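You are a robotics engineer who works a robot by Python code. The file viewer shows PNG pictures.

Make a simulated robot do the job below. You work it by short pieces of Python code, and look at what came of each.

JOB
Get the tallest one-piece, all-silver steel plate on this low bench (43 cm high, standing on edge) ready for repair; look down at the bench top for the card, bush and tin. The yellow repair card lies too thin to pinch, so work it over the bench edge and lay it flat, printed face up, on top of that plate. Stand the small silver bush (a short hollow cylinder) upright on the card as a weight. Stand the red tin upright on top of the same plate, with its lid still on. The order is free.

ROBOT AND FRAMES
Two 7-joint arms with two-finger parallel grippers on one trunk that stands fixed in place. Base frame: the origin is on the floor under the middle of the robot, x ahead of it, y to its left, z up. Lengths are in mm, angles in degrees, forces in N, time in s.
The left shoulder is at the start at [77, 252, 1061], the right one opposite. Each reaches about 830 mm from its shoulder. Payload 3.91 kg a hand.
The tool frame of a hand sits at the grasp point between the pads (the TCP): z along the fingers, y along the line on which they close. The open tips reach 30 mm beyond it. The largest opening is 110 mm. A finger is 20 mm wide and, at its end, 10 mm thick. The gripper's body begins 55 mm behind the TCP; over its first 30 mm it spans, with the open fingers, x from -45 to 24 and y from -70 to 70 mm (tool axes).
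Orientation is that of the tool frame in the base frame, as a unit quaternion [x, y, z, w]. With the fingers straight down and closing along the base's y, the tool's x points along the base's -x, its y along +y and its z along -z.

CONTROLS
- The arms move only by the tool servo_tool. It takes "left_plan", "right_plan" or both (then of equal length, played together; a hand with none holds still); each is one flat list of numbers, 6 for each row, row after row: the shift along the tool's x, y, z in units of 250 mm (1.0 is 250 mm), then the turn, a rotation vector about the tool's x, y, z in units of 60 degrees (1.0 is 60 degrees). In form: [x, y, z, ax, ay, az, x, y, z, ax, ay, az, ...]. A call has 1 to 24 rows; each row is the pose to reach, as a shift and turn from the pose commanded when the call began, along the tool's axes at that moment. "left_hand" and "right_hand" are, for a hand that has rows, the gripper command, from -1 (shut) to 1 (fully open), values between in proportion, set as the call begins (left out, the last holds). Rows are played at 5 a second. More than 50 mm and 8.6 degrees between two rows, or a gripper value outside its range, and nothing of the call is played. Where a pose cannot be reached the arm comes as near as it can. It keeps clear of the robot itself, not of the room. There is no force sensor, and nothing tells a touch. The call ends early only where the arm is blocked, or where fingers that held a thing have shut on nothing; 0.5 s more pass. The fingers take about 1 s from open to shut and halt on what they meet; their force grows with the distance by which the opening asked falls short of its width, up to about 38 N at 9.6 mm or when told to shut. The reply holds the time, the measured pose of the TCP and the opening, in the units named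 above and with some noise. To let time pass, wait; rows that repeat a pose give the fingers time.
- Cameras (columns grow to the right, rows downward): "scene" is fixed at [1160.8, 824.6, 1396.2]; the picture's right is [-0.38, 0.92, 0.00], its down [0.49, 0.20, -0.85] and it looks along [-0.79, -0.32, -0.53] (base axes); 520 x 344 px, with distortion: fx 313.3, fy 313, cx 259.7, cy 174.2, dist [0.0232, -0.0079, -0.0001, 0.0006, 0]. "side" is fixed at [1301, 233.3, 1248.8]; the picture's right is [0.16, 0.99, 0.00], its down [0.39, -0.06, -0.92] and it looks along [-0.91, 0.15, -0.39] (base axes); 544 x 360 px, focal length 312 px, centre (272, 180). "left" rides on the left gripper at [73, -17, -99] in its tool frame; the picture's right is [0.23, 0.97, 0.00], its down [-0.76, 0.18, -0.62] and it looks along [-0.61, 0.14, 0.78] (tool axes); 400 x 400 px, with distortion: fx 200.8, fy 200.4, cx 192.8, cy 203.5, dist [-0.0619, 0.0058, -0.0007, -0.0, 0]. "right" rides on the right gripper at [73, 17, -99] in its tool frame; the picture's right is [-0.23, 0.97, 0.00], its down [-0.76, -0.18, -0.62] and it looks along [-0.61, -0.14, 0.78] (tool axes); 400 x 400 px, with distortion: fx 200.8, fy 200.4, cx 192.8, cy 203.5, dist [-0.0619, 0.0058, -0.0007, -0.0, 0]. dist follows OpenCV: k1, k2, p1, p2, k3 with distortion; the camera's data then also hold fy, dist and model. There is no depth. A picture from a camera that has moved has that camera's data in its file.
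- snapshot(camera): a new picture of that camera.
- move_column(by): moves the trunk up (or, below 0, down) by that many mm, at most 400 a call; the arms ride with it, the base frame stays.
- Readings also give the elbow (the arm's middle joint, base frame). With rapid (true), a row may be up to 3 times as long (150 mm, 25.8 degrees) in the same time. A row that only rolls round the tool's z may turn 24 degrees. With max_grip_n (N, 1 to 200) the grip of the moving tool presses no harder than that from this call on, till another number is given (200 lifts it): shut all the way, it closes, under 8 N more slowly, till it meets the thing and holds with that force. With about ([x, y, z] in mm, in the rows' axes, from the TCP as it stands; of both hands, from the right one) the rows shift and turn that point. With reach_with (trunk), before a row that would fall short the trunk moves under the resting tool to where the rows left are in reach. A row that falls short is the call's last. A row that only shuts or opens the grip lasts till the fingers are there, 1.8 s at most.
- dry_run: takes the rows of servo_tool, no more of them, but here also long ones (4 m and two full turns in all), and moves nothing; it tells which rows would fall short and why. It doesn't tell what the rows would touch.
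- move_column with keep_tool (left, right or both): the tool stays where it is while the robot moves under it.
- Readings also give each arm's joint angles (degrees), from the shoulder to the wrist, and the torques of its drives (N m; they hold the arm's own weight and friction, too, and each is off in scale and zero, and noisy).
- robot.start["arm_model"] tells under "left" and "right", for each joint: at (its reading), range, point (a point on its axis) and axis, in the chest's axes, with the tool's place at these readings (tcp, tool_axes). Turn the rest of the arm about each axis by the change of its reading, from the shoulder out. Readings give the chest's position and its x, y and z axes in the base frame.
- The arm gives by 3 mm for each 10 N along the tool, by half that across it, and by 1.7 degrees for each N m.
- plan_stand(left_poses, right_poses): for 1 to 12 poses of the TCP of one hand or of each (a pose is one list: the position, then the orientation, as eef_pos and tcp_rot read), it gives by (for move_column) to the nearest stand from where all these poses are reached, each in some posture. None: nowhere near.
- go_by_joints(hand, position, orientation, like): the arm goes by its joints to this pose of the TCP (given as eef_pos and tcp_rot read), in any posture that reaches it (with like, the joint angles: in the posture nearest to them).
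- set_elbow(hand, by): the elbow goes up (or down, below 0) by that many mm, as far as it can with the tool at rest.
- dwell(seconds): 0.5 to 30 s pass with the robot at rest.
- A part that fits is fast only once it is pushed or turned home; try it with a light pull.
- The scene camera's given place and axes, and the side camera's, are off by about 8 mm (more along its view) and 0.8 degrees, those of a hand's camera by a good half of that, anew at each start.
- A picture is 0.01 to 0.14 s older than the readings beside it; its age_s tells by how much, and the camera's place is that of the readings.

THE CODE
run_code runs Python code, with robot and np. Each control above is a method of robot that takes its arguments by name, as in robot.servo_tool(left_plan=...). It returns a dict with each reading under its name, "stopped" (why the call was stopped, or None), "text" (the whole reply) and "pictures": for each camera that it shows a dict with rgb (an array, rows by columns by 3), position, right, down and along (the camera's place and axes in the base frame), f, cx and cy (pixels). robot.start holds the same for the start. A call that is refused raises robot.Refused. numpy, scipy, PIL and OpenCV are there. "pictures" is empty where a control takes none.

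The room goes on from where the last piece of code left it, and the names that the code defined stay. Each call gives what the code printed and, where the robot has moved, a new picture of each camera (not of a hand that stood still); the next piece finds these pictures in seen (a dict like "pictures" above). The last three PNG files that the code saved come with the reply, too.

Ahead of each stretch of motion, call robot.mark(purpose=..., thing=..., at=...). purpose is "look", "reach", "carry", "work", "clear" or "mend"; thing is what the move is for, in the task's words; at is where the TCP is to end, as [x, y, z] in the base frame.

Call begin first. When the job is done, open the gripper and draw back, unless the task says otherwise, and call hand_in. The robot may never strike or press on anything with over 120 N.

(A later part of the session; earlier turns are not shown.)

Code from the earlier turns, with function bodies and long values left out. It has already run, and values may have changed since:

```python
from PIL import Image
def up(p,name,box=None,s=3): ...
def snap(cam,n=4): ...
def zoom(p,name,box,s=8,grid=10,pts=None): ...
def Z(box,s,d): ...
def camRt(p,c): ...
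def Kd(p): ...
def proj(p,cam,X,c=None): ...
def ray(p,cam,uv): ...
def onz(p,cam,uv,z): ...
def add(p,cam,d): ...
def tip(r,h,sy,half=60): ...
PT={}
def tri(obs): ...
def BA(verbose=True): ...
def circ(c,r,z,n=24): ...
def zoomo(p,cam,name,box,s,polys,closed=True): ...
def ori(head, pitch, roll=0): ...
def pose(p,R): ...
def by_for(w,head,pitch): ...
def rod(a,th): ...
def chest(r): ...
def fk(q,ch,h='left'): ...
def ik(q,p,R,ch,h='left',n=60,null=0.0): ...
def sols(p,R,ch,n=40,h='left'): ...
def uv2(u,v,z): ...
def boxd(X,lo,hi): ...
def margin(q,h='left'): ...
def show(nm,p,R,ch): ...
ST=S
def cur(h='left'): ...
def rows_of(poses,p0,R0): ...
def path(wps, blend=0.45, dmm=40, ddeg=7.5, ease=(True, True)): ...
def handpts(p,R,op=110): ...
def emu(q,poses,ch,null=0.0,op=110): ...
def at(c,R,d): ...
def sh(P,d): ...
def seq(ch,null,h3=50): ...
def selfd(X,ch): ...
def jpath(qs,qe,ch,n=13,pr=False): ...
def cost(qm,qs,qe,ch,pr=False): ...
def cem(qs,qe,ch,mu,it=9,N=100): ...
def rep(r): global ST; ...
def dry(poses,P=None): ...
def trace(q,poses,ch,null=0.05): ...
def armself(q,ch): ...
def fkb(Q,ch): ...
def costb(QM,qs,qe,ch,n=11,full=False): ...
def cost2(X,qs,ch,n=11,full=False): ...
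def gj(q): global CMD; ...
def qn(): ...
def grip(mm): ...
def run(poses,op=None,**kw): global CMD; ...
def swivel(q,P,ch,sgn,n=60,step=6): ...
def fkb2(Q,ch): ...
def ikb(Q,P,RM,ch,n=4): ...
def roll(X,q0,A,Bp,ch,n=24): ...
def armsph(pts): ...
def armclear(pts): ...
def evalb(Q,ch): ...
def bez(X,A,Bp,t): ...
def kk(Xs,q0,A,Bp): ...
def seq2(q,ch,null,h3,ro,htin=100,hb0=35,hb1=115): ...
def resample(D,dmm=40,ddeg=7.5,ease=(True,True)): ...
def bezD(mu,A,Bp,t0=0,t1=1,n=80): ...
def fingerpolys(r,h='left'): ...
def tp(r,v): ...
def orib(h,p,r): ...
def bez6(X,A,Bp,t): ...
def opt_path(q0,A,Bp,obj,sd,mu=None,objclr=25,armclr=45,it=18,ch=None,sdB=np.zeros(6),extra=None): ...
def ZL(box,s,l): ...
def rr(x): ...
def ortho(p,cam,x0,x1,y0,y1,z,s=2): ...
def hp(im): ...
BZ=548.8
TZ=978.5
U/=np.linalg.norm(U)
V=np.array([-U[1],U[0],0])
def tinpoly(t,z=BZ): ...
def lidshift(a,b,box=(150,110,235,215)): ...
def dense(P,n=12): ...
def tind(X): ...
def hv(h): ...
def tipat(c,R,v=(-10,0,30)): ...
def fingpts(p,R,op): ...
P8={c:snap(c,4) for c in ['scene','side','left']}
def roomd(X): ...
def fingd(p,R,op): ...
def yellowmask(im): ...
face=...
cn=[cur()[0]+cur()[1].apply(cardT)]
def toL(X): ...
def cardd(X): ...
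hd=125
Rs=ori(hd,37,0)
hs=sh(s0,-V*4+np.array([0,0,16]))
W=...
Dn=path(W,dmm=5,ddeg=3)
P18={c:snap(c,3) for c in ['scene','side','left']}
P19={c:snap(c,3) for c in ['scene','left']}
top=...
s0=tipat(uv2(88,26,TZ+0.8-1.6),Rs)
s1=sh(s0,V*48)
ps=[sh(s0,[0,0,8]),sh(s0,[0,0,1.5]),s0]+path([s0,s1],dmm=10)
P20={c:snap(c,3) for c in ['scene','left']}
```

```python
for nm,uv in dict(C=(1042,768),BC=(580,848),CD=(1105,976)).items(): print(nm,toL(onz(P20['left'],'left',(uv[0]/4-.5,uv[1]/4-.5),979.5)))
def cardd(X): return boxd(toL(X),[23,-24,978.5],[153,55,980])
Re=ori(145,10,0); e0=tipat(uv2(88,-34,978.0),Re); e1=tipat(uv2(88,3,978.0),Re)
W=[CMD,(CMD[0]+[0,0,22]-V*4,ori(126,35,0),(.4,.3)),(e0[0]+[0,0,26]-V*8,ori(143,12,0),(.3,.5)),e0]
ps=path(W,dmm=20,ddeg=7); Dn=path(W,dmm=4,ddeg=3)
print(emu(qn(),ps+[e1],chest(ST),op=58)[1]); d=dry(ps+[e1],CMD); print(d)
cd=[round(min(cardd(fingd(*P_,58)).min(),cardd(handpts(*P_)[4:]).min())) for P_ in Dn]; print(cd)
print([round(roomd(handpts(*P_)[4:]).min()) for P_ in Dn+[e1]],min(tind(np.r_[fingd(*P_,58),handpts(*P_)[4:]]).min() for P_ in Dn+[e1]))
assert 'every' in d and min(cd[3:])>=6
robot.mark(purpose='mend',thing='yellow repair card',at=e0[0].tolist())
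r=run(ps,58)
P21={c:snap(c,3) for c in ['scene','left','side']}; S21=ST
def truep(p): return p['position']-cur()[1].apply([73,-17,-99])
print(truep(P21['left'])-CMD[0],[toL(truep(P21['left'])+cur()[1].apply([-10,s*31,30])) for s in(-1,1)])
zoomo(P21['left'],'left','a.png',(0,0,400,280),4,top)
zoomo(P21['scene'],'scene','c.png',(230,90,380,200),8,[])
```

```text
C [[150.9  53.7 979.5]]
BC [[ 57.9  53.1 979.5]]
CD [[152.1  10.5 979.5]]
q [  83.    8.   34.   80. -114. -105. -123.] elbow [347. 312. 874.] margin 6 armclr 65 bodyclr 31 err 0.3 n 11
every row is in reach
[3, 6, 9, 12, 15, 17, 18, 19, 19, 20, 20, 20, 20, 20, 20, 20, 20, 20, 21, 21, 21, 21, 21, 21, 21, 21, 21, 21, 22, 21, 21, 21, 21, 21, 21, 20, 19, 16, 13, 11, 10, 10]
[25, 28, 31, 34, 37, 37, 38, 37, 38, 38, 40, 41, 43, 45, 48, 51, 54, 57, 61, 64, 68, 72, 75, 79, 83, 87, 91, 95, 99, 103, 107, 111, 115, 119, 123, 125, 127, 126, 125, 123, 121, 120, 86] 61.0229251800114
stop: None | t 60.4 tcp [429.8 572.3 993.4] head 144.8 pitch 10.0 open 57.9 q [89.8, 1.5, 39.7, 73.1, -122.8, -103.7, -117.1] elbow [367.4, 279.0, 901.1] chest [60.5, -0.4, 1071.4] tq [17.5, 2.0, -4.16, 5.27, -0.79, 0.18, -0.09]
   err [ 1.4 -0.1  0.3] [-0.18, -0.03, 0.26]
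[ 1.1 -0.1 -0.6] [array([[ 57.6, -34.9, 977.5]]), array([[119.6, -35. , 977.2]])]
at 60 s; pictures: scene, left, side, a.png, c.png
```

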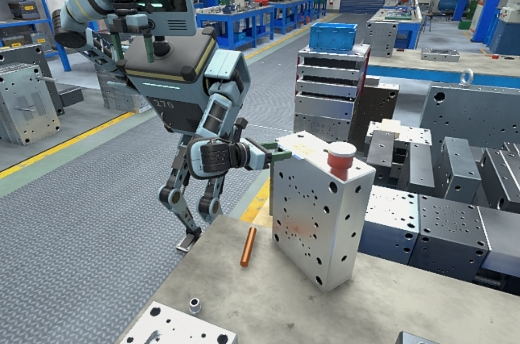

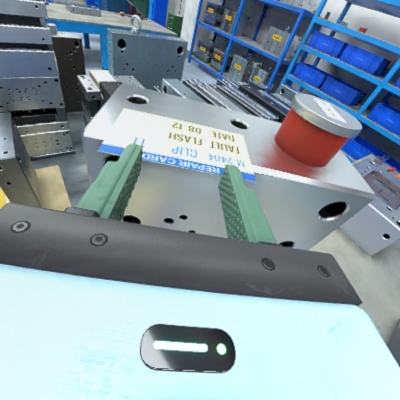

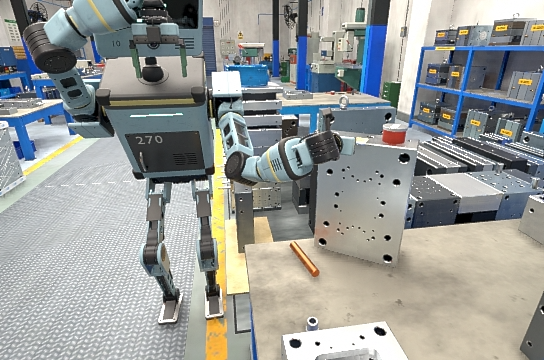

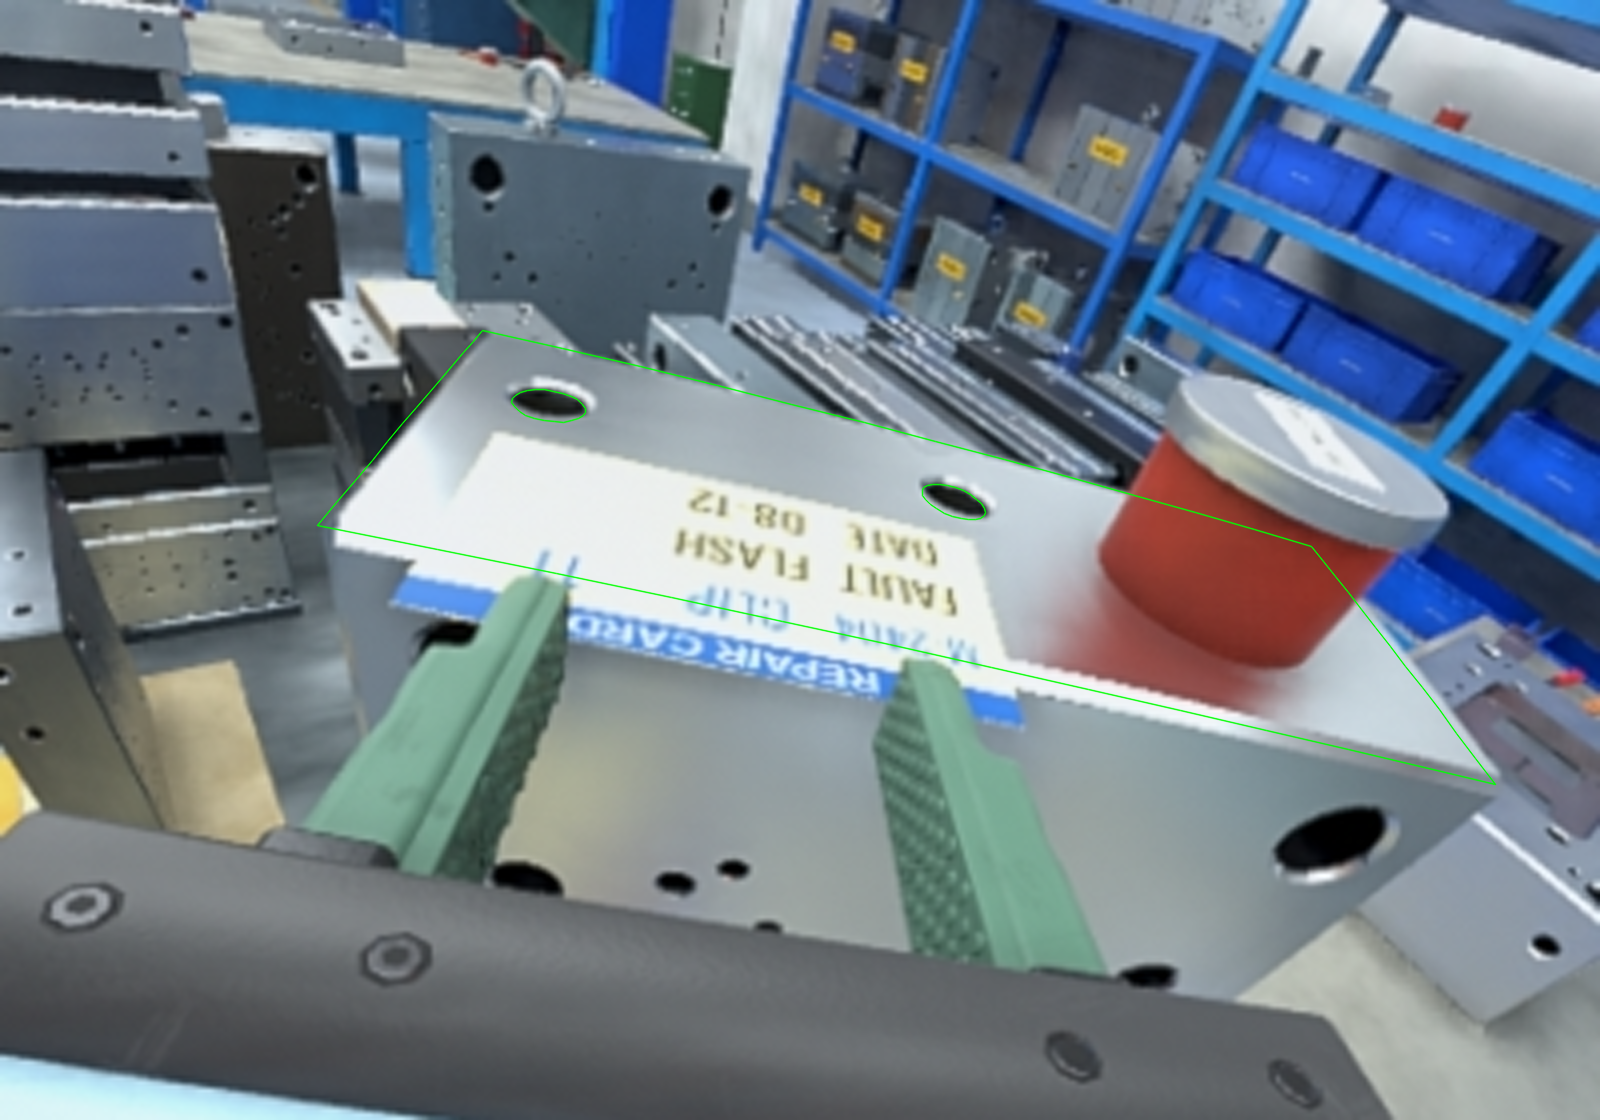

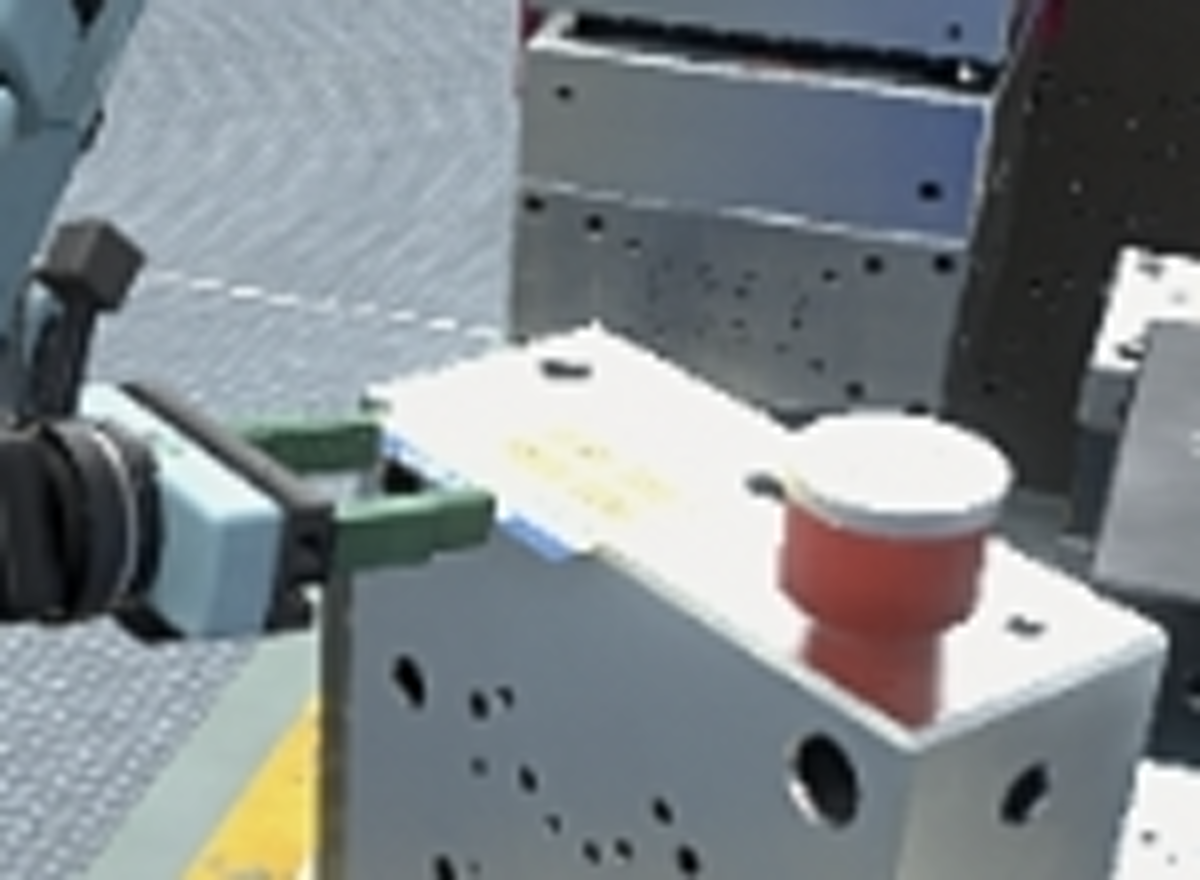

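```python
robot.mark(purpose='work',thing='yellow repair card',at=e1[0].tolist())
r=run(path([CMD,e1],dmm=8))
P22={c:snap(c,3) for c in ['scene','left','side']}; S22=ST
print(truep(P22['left'])-CMD[0],[toL(truep(P22['left'])+cur()[1].apply([-10,s*31,30])) for s in(-1,1)])
zoomo(P22['left'],'left','a.png',(0,0,400,280),4,top)
zoomo(P22['scene'],'scene','c.png',(230,90,380,200),8,[])
```

```text
stop: None | t 62.0 tcp [403.9 589.6 992.9] head 144.7 pitch 10.2 open 57.7 q [87.5, 2.4, 40.9, 78.9, -121.3, -100.0, -120.2] elbow [363.3, 284.3, 892.0] chest [61.6, -1.6, 1070.7] tq [15.52, 8.3, -0.46, 7.62, -1.25, 0.45, -0.17]
   err [ 5.8 -4.1 -0.2] [-0.25, -0.2, 0.29]
[ 5.3 -3.1  0.6] [array([[ 57.6,  -3.1, 978.6]]), array([[119.6,  -3.3, 978.4]])]
at 62 s; pictures: scene, left, side, a.png, c.png
```

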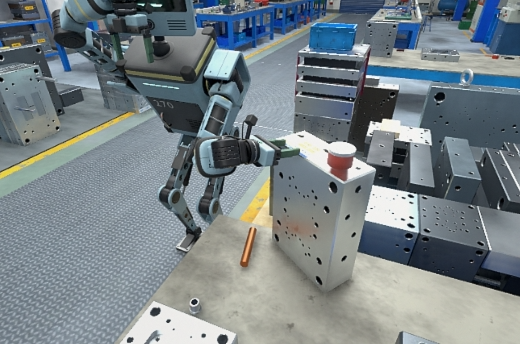

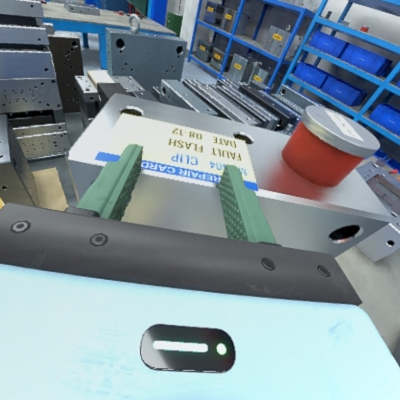

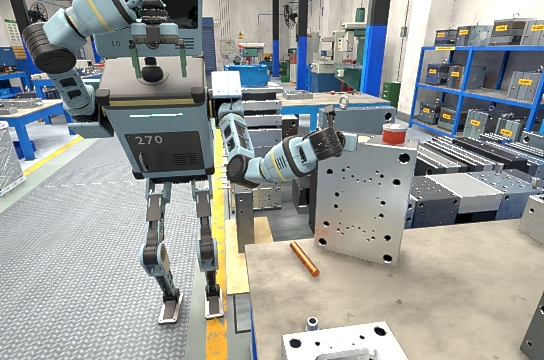

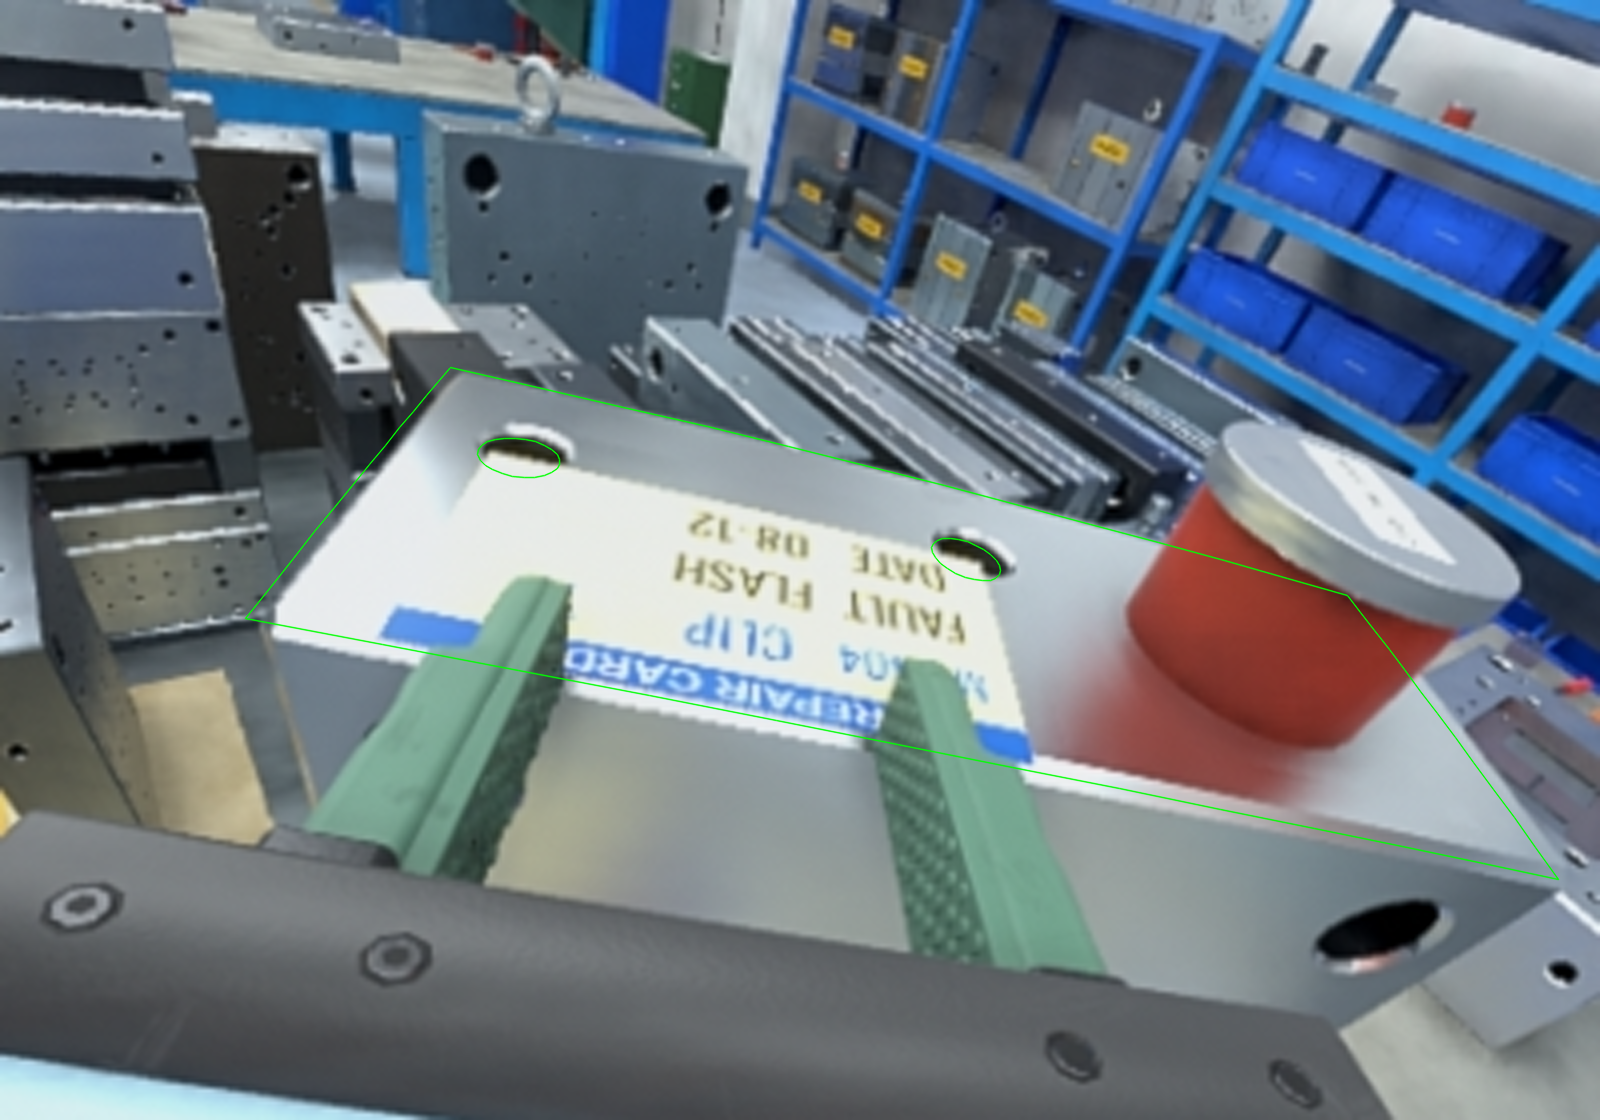

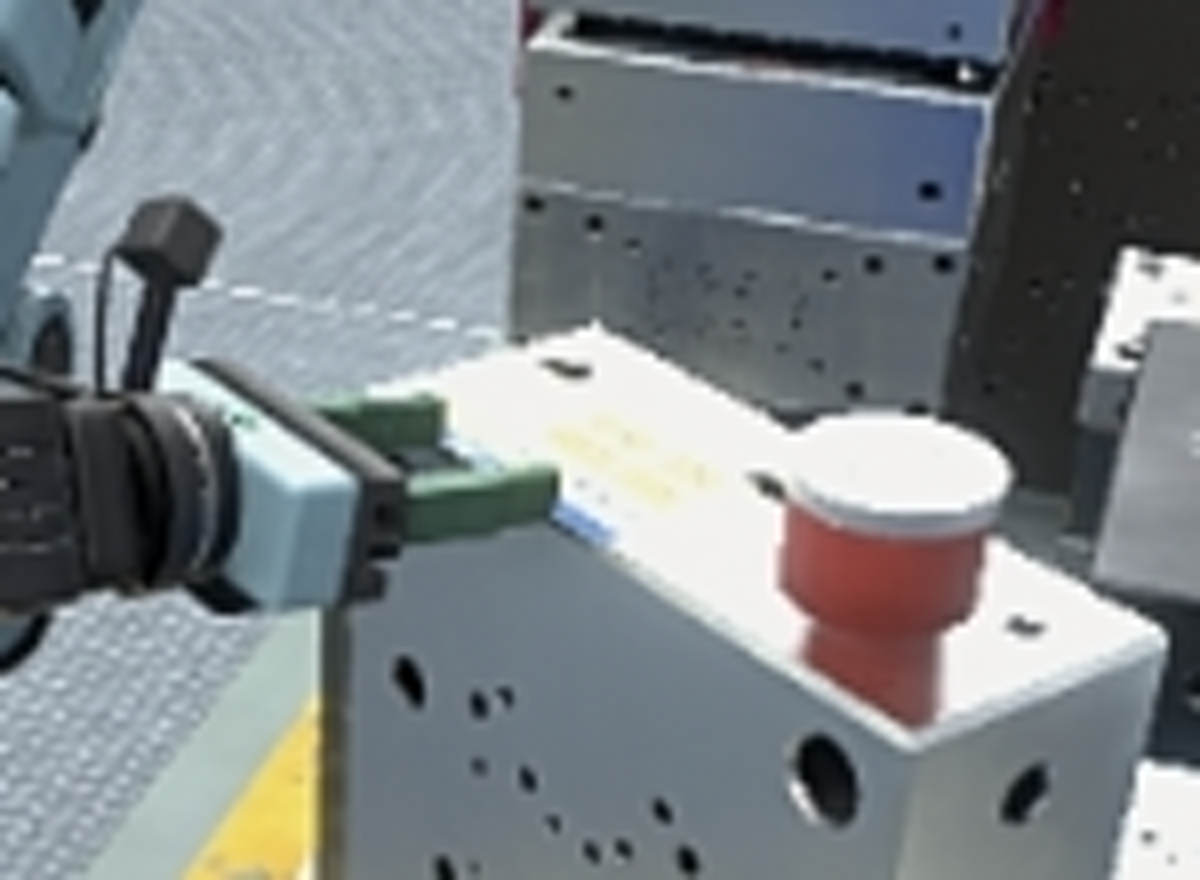

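```python
for nm,uv in dict(A=(379,636),D=(1034,765),C=(980,567),B=(488,453)).items(): print(nm,toL(onz(P22['left'],'left',(uv[0]/4-.5,uv[1]/4-.5),980.2)))
b=PT['bush']; print(b,onz(P8['left'],'left',(1003/4-.5,66/4+39.5),584.3))
Rb=ori(33,32,0); bp=at([b[0],b[1],572.8],Rb,15); preb=sh(bp,-hv(33)*38+np.array([0,0,34]))
W=[CMD,(CMD[0]-V*70,ori(141,11,0),(.4,.2)),(preb[0]-hv(33)*50+[0,0,90],ori(50,29),(.3,.5)),preb]
ps=path(W,dmm=42,ddeg=8)
print(emu(qn(),ps+[bp],chest(ST),op=58)[1]); d=dry(ps+[bp],CMD); print(d)
print([round(roomd(np.r_[fingd(*P_,58),handpts(*P_)[4:]]).min()) for P_ in ps+[bp]])
assert 'every' in d and len(ps)<=24
robot.mark(purpose='reach',thing='small silver bush',at=bp[0].tolist())
r=run(ps,max_grip_n=200)
P23={c:snap(c,3) for c in ['scene','left','side']}; S23=ST
print(truep(P23['left'])-CMD[0])
def bushpoly(b,z=BZ): return [circ(b,15,z+35.5,32),circ(b,17,z+4,32),circ(b,17,z,32)]
zoomo(P23['left'],'left','a.png',(80,60,320,260),6,bushpoly(b))
zoomo(P23['scene'],'scene','c.png',(260,115,380,200),10,[])
```

```text
A [[ 24.3   0.1 980.2]]
D [[152.7  -0.1 980.2]]
C [[152.1  74.2 980.2]]
B [[ 23.8  74.7 980.2]]
[704.  425.6 584.3] [703.8 425.8 584.3]
q [  66.   -3.   30.   44.  -56.  -20. -137.] elbow [284. 248. 797.] margin 1 armclr 78 bodyclr 23 err 0.3 n 18
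every row is in reach
[16, 52, 75, 94, 111, 129, 149, 169, 189, 206, 184, 156, 127, 100, 71, 53, 42, 8]
stop: None | t 65.9 tcp [660.8 396.9 615.6] head 33.3 pitch 31.8 open 57.9 q [53.3, 2.6, 6.5, 65.9, -37.6, -37.9, -134.3] elbow [223.2, 271.7, 762.7] chest [59.7, 0.4, 1071.7] tq [13.95, 1.76, 0.53, 7.38, -0.3, 0.37, -0.02]
   err [-0.6 -1.1  0.9] [0.23, 0.2, 0.03]
[ 0.6 -1.5 -0.4]
at 66 s; pictures: scene, left, side, a.png, c.png
```

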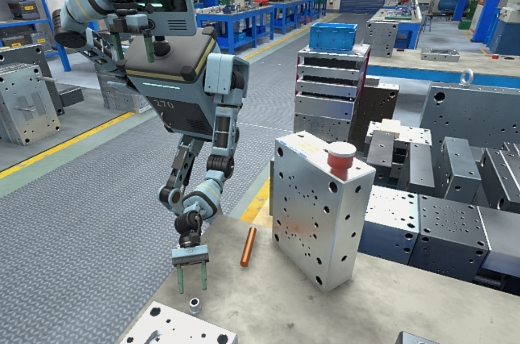

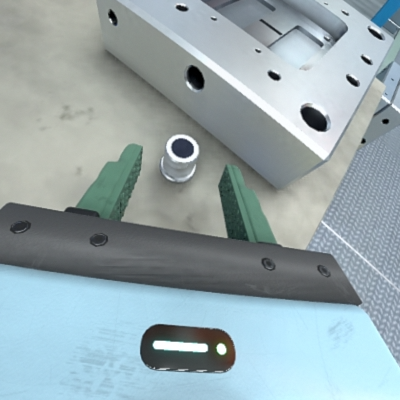

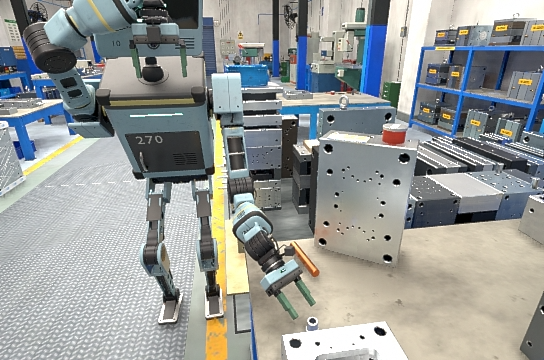

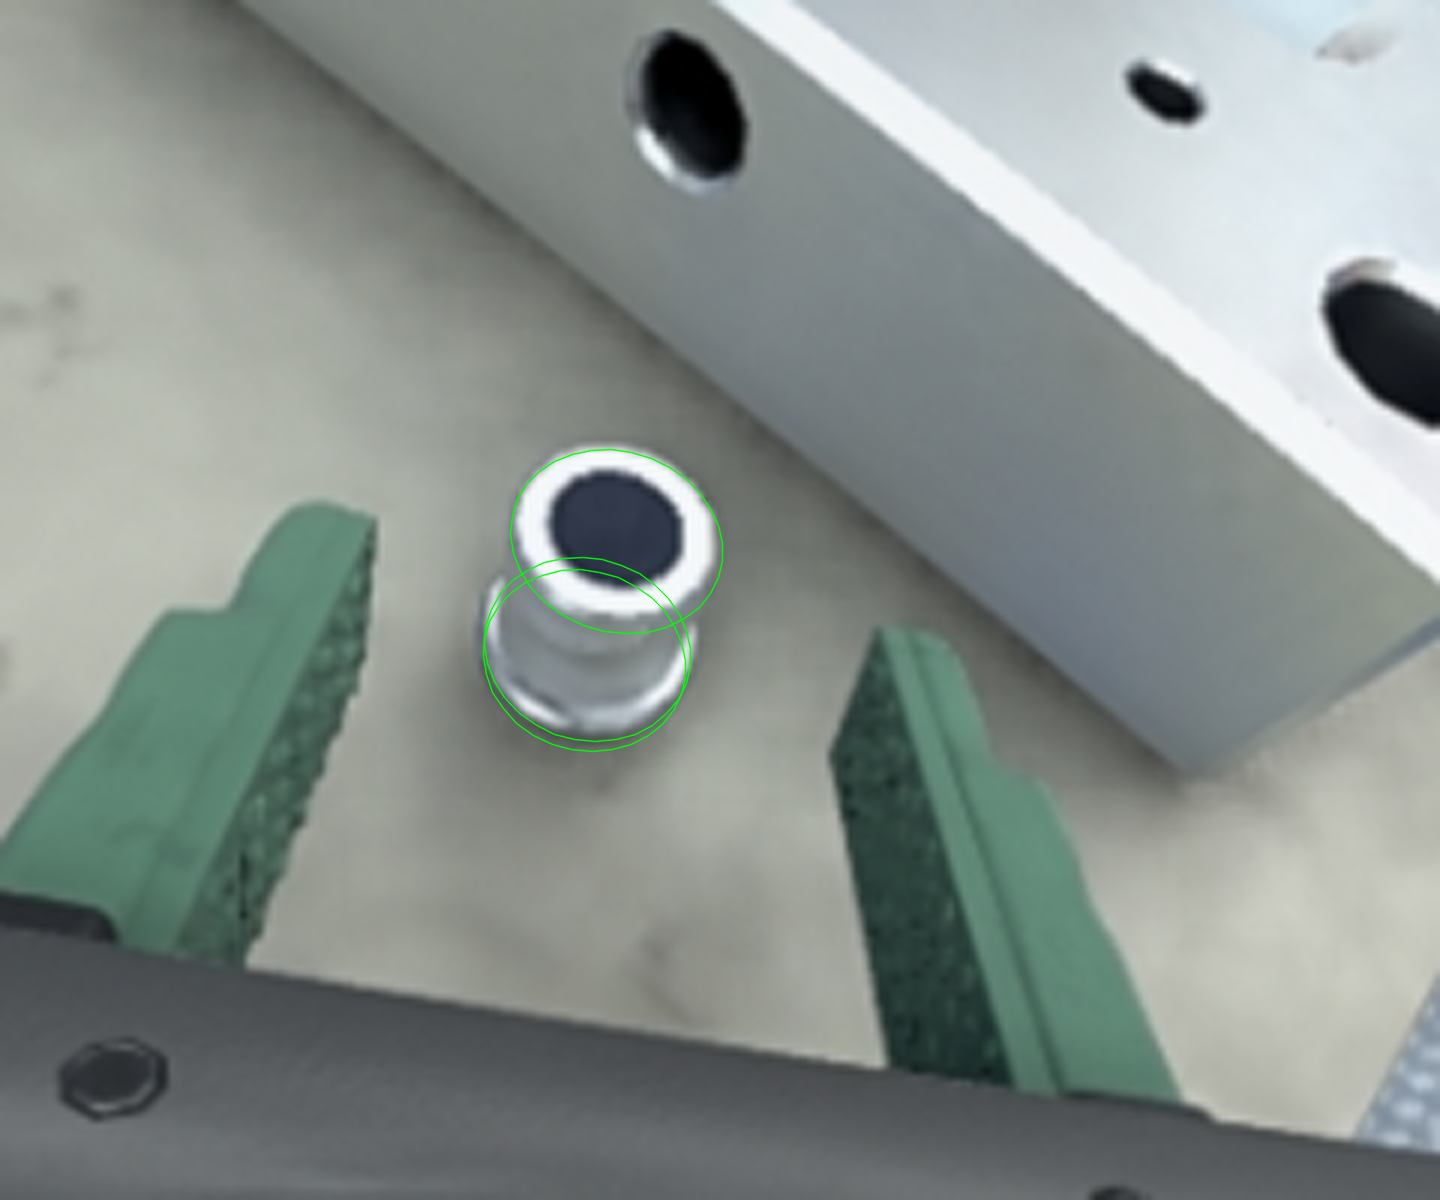

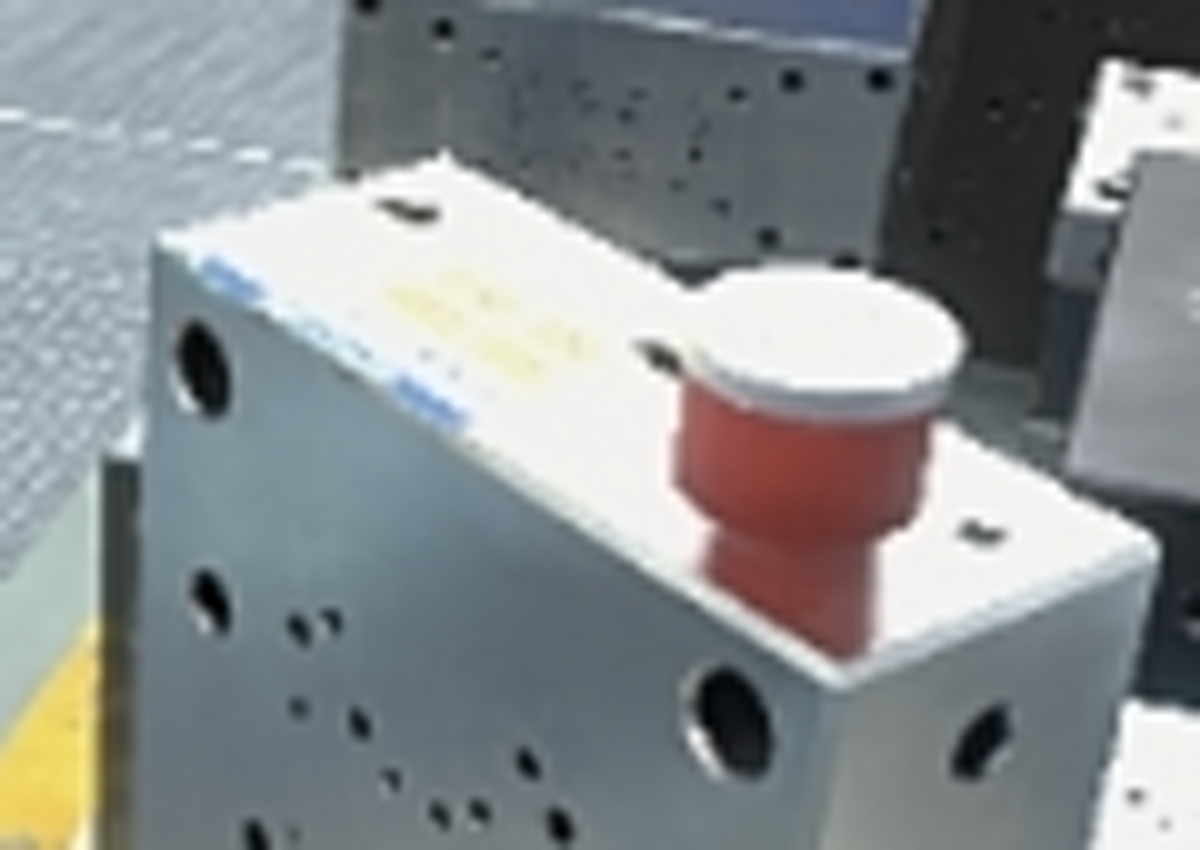

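```python
b=onz(P23['left'],'left',Z((80,60),6,dict(a=(616,529)))['a'],584.6); print(b)
bp=at(np.r_[b[:2],573.0]+hv(123)*0.8,Rb,15)
robot.mark(purpose='reach',thing='small silver bush',at=bp[0].tolist())
r=run(path([CMD,bp],dmm=26))
Pb0=snap('left',2); print(truep(Pb0)-CMD[0])
assert np.linalg.norm(truep(Pb0)-CMD[0])<3
r=run([CMD],0,max_grip_n=37); Sb=ST
Pb=snap('left',3); zb=truep(Pb)[2]; print(truep(Pb)-CMD[0])
Image.fromarray(np.hstack([zoomo(Pb0,'left',None,(110,90,270,240),5,bushpoly(b)),zoomo(Pb,'left',None,(110,90,270,240),5,bushpoly(b))])).save('a.png')
zoomo(snap('scene',3),'scene','b.png',(160,260,230,330),12,[])
Rt=ori(128,32,0); bt=at(uv2(88,42,573+430.8),Rt,15); hb=sh(bt,-V*14+np.array([0,0,26]))
for via,hv_ in (([500,490,1070],124),([520,500,1070],128)):
    for dm in (28,30,32,34,36,38):
        ps=path([CMD,sh(CMD,[-6,-3,90]),(np.array(via),ori(hv_,32),(.3,.5)),hb],dmm=dm,ddeg=7.5)
        if len(ps)<=24: break
    print(dm,emu(qn(),ps+[bt],chest(ST),op=30)[1],dry(ps,CMD),[round(roomd(P_[0]+P_[1].apply([0,0,15])+circ([0,0],17,-24)).min()) for P_ in ps])
```

```text
[704.7 426.7 584.6]
stop: None | t 67.0 tcp [694.2 420.6 580.6] head 33.3 pitch 31.9 open 57.9 q [63.9, 5.1, 7.6, 42.1, -49.4, -27.1, -120.5] elbow [275.5, 286.2, 794.0] chest [59.8, 0.4, 1071.7] tq [15.14, 1.95, 0.45, 7.43, -0.22, 0.21, -0.09]
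   err [ 0.6  0.2 -0.3] [0.26, 0.1, 0.05]
[ 0.5 -1.4 -1.3]
stop: None | t 67.9 tcp [694.7 420.5 581.8] head 32.5 pitch 32.1 open 33.5 q [63.7, 5.3, 7.6, 42.8, -47.1, -27.0, -122.5] elbow [276.5, 285.5, 794.8] chest [59.8, 0.5, 1071.7] tq [15.23, 1.35, 0.54, 7.38, -0.37, 0.3, -0.03]
   err [1.1 0.1 0.9] [-0.39, -0.11, -0.15]
[ 1.6 -0.6  0.4]
32 q [  82.   12.   33.  102.  -88. -106. -147.] elbow [337. 340. 871.] margin 1 armclr 62 bodyclr 29 err 0.3 n 25 every row is in reach [16, 44, 50, 70, 96, 125, 154, 185, 215, 246, 236, 222, 207, 192, 175, 155, 134, 111, 86, 61, 39, 32, 28, 27]
32 q [  82.   12.   34.  102.  -89. -105. -147.] elbow [339. 336. 872.] margin 0 armclr 63 bodyclr 29 err 0.3 n 25 every row is in reach [16, 44, 50, 69, 95, 124, 153, 184, 214, 245, 240, 225, 211, 197, 179, 159, 137, 113, 87, 61, 39, 32, 28, 27]
at 68 s; pictures: scene, left, side, a.png, b.png
```

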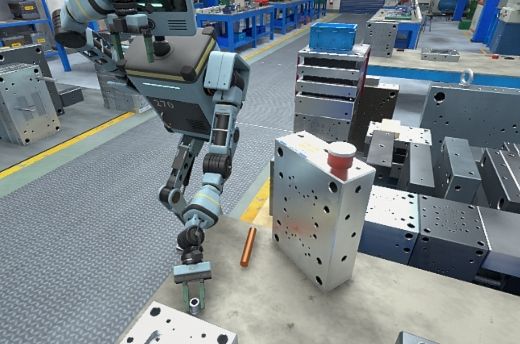

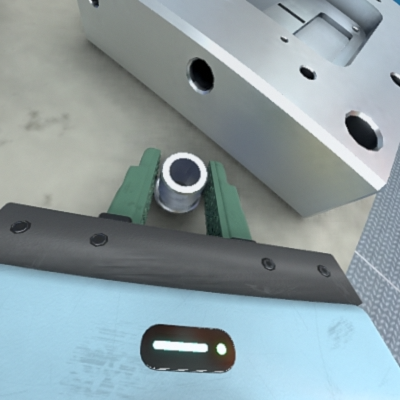

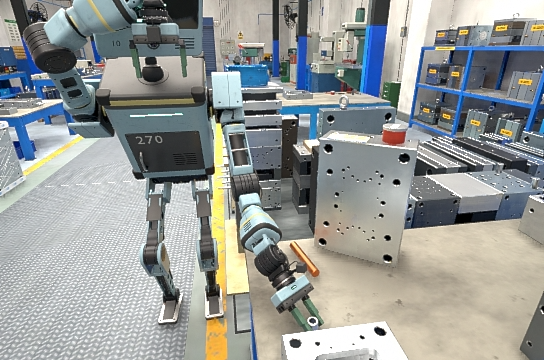

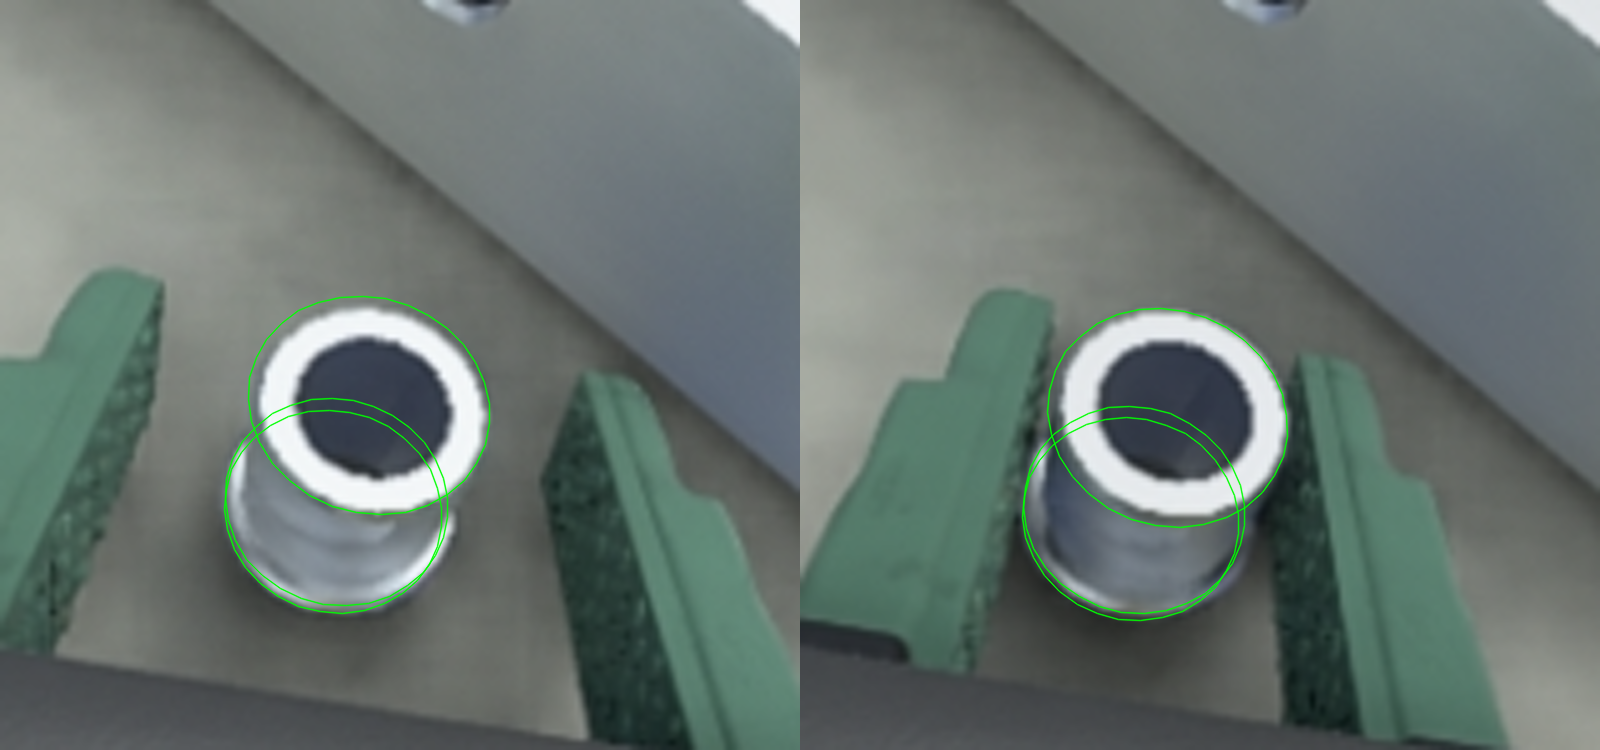

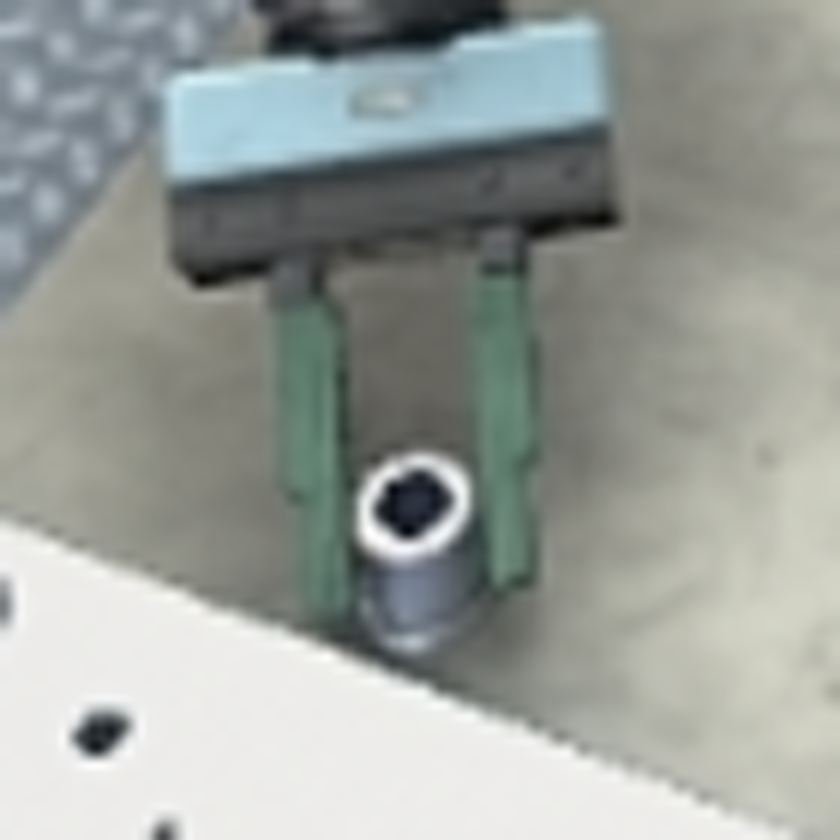

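```python
robot.mark(purpose='carry',thing='small silver bush',at=bt[0].tolist())
r=run([sh(CMD,[-z*.07,0,z]) for z in (4,11,17,20)])
Pb1=snap('left',3); print(truep(Pb1)-CMD[0],lidshift(Pb,Pb1,(160,148,210,198)))
Image.fromarray(np.hstack([zoomo(Pb,'left',None,(130,120,250,240),7,[]),zoomo(Pb1,'left',None,(130,120,250,240),7,[])])).save('a.png')
zoomo(snap('side',3),'side','b.png',(280,280,340,340),14,[])
zoomo(snap('scene',3),'scene','c.png',(160,260,230,330),12,[])
```

```text
stop: None | t 68.9 tcp [691.8 419.3 601.3] head 32.5 pitch 32.1 open 33.5 q [61.4, 5.4, 6.8, 50.3, -39.9, -31.2, -129.5] elbow [264.0, 285.3, 787.0] chest [59.8, 0.5, 1071.7] tq [15.21, 1.99, 0.4, 7.93, -0.31, 0.3, -0.09]
   err [-0.4 -1.1  0.4] [-0.39, -0.11, -0.15]
[ 1.3 -0.2 -0.4] ((0.05826725025032786, -0.1840316421527035), 0.980402991104126)
at 69 s; pictures: scene, left, side, a.png, b.png, c.png
```

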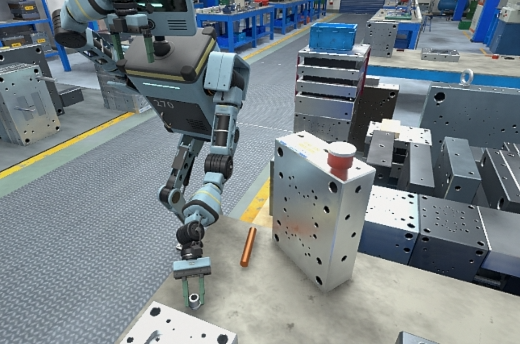

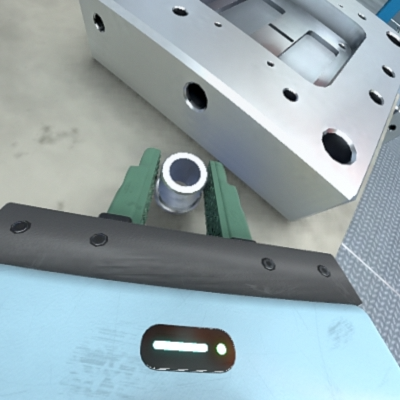

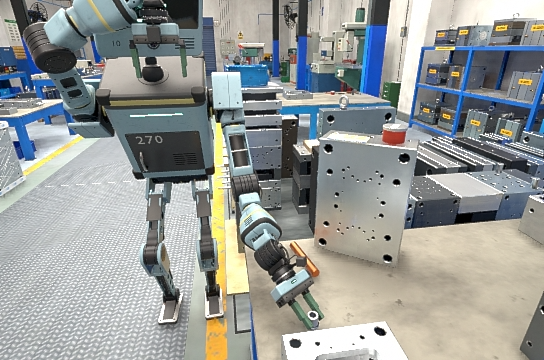

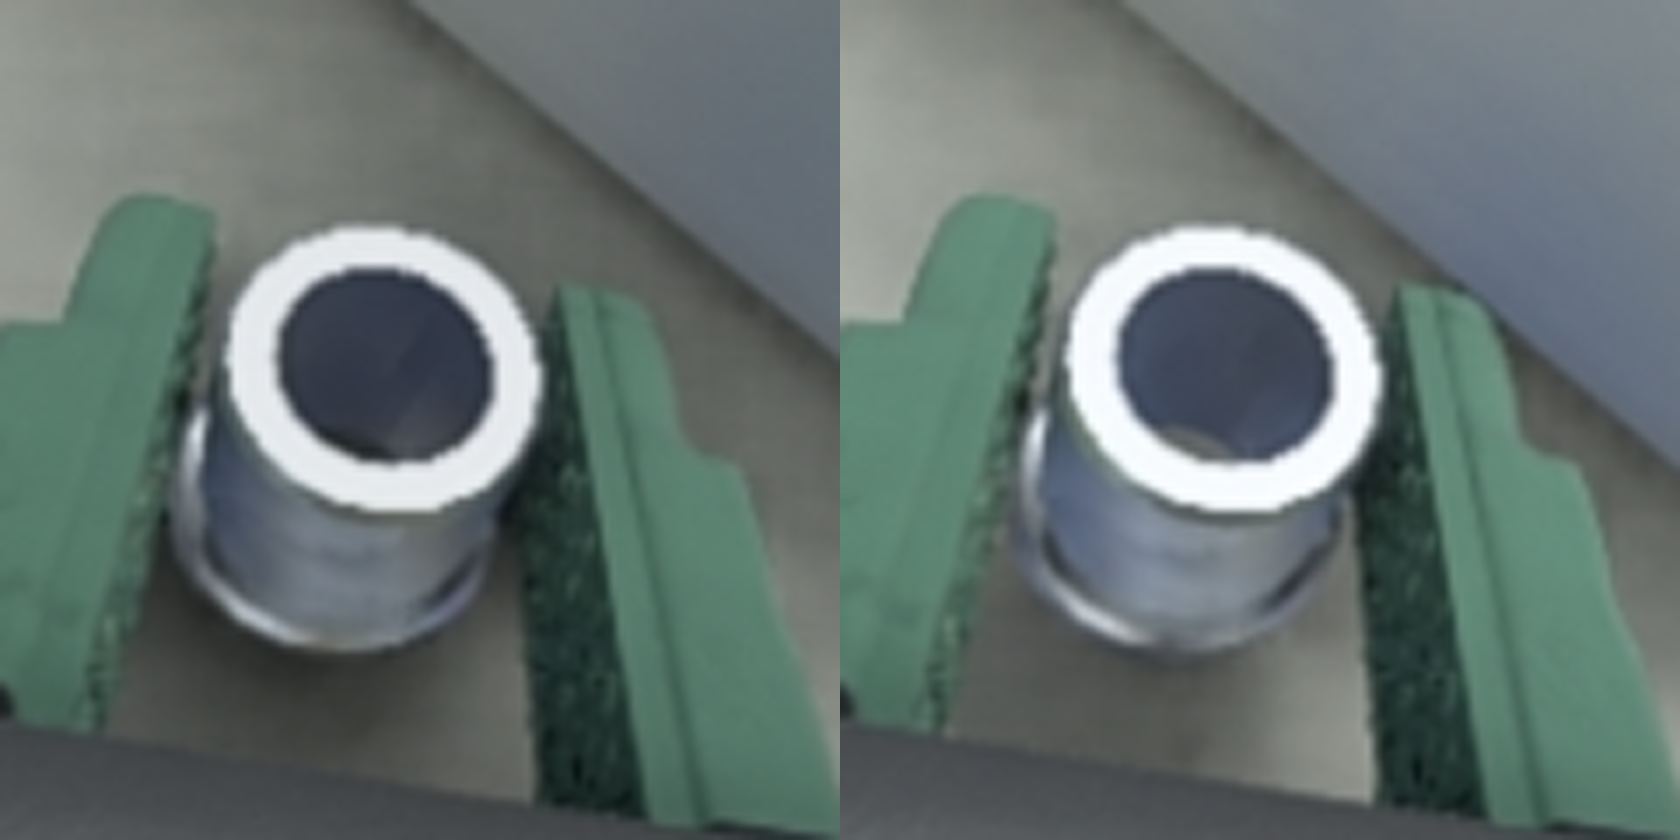

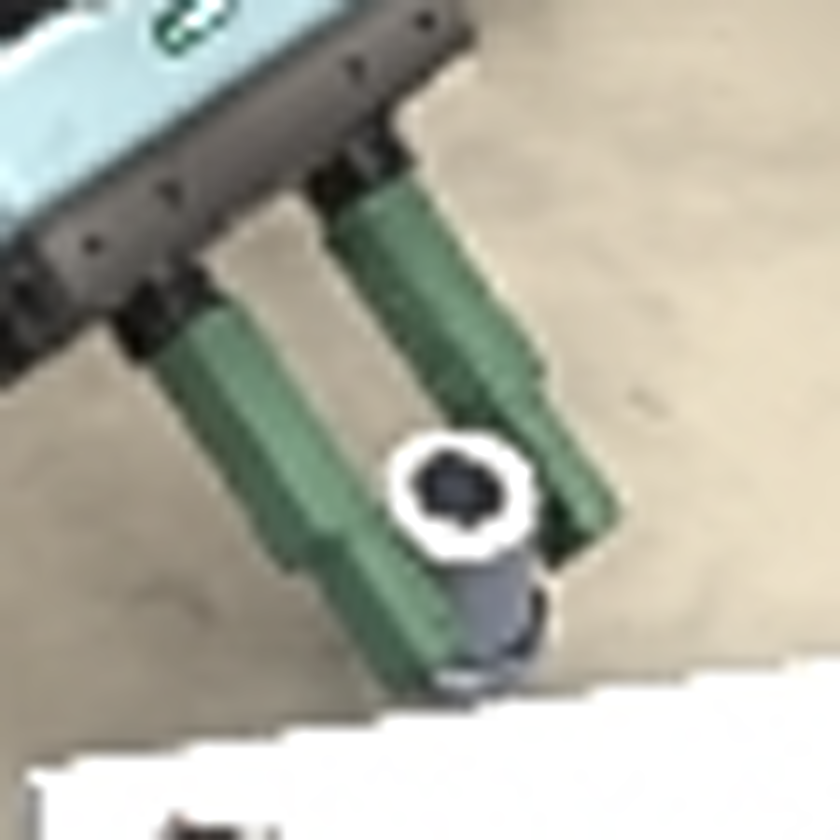

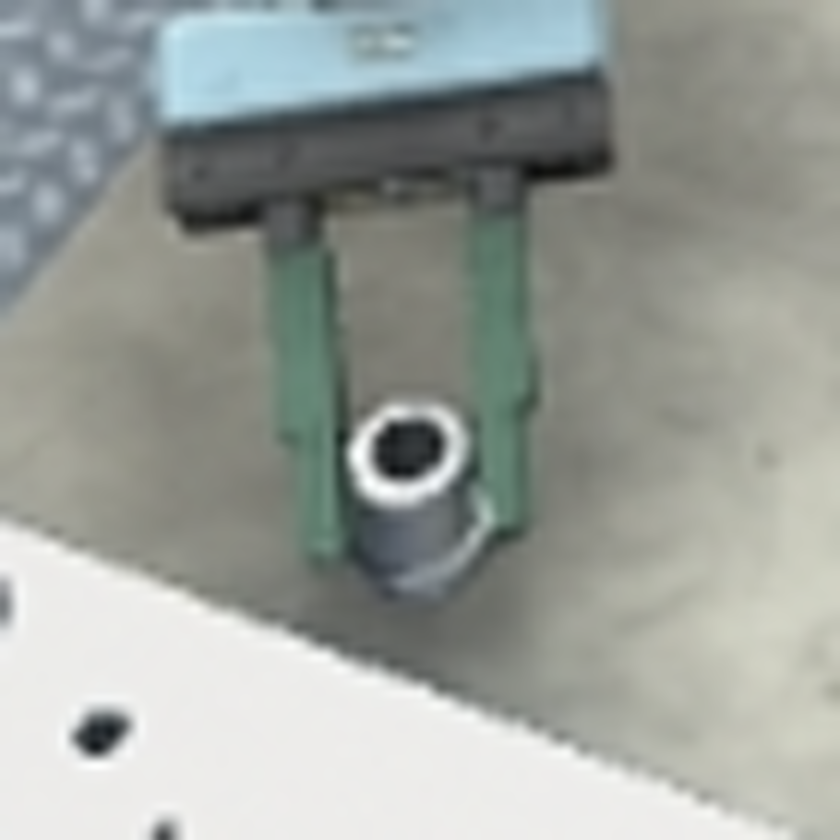

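```python
for dm in (28,30,32,34,36,38):
    ps=path([CMD,sh(CMD,[-10,-3,75]),(np.array([505,495,1070]),ori(124,32),(.3,.5)),hb],dmm=dm,ddeg=7.5)
    if len(ps)<=24: break
d=dry(ps,CMD); print(dm,emu(qn(),ps+[bt],chest(ST),op=34)[1],d); assert 'every' in d
r=run(ps,0,max_grip_n=200)
P24={c:snap(c,3) for c in ['scene','left']}; S24=ST
print(truep(P24['left'])-CMD[0],lidshift(Pb,P24['left'],(160,148,210,198)),zb,bt[0])
cardW=[uv2(24,0,980.2),uv2(24,75,980.2),uv2(152.4,75,980.2),uv2(152.4,0,980.2)]
zoomo(P24['left'],'left','a.png',(0,0,400,280),4,top+[dense(cardW)])
zoomo(P24['scene'],'scene','c.png',(230,90,380,200),8,[])
```

```text
30 q [  81.   13.   32.  102.  -87. -107. -147.] elbow [335. 343. 870.] margin 0 armclr 61 bodyclr 29 err 0.2 n 25 every row is in reach
stop: None | t 74.2 tcp [ 362.3  615.6 1037.4] head 127.8 pitch 32.1 open 33.6 q [93.9, 2.0, 41.7, 100.1, -101.1, -93.0, -147.6] elbow [378.5, 285.5, 922.2] chest [59.9, 0.4, 1071.3] tq [15.3, 2.18, -5.32, 2.87, -0.63, 0.51, -0.02]
   err [-0.4  1.6 -0.3] [-0.14, -0.1, 0.29]
[ 0.4  0.4 -1.2] ((0.13234396956714178, -0.5903082440842269), 0.6908055671691895) 581.3486035497988 [ 351.3  622.  1011.7]
at 74 s; pictures: scene, left, side, a.png, c.png
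```

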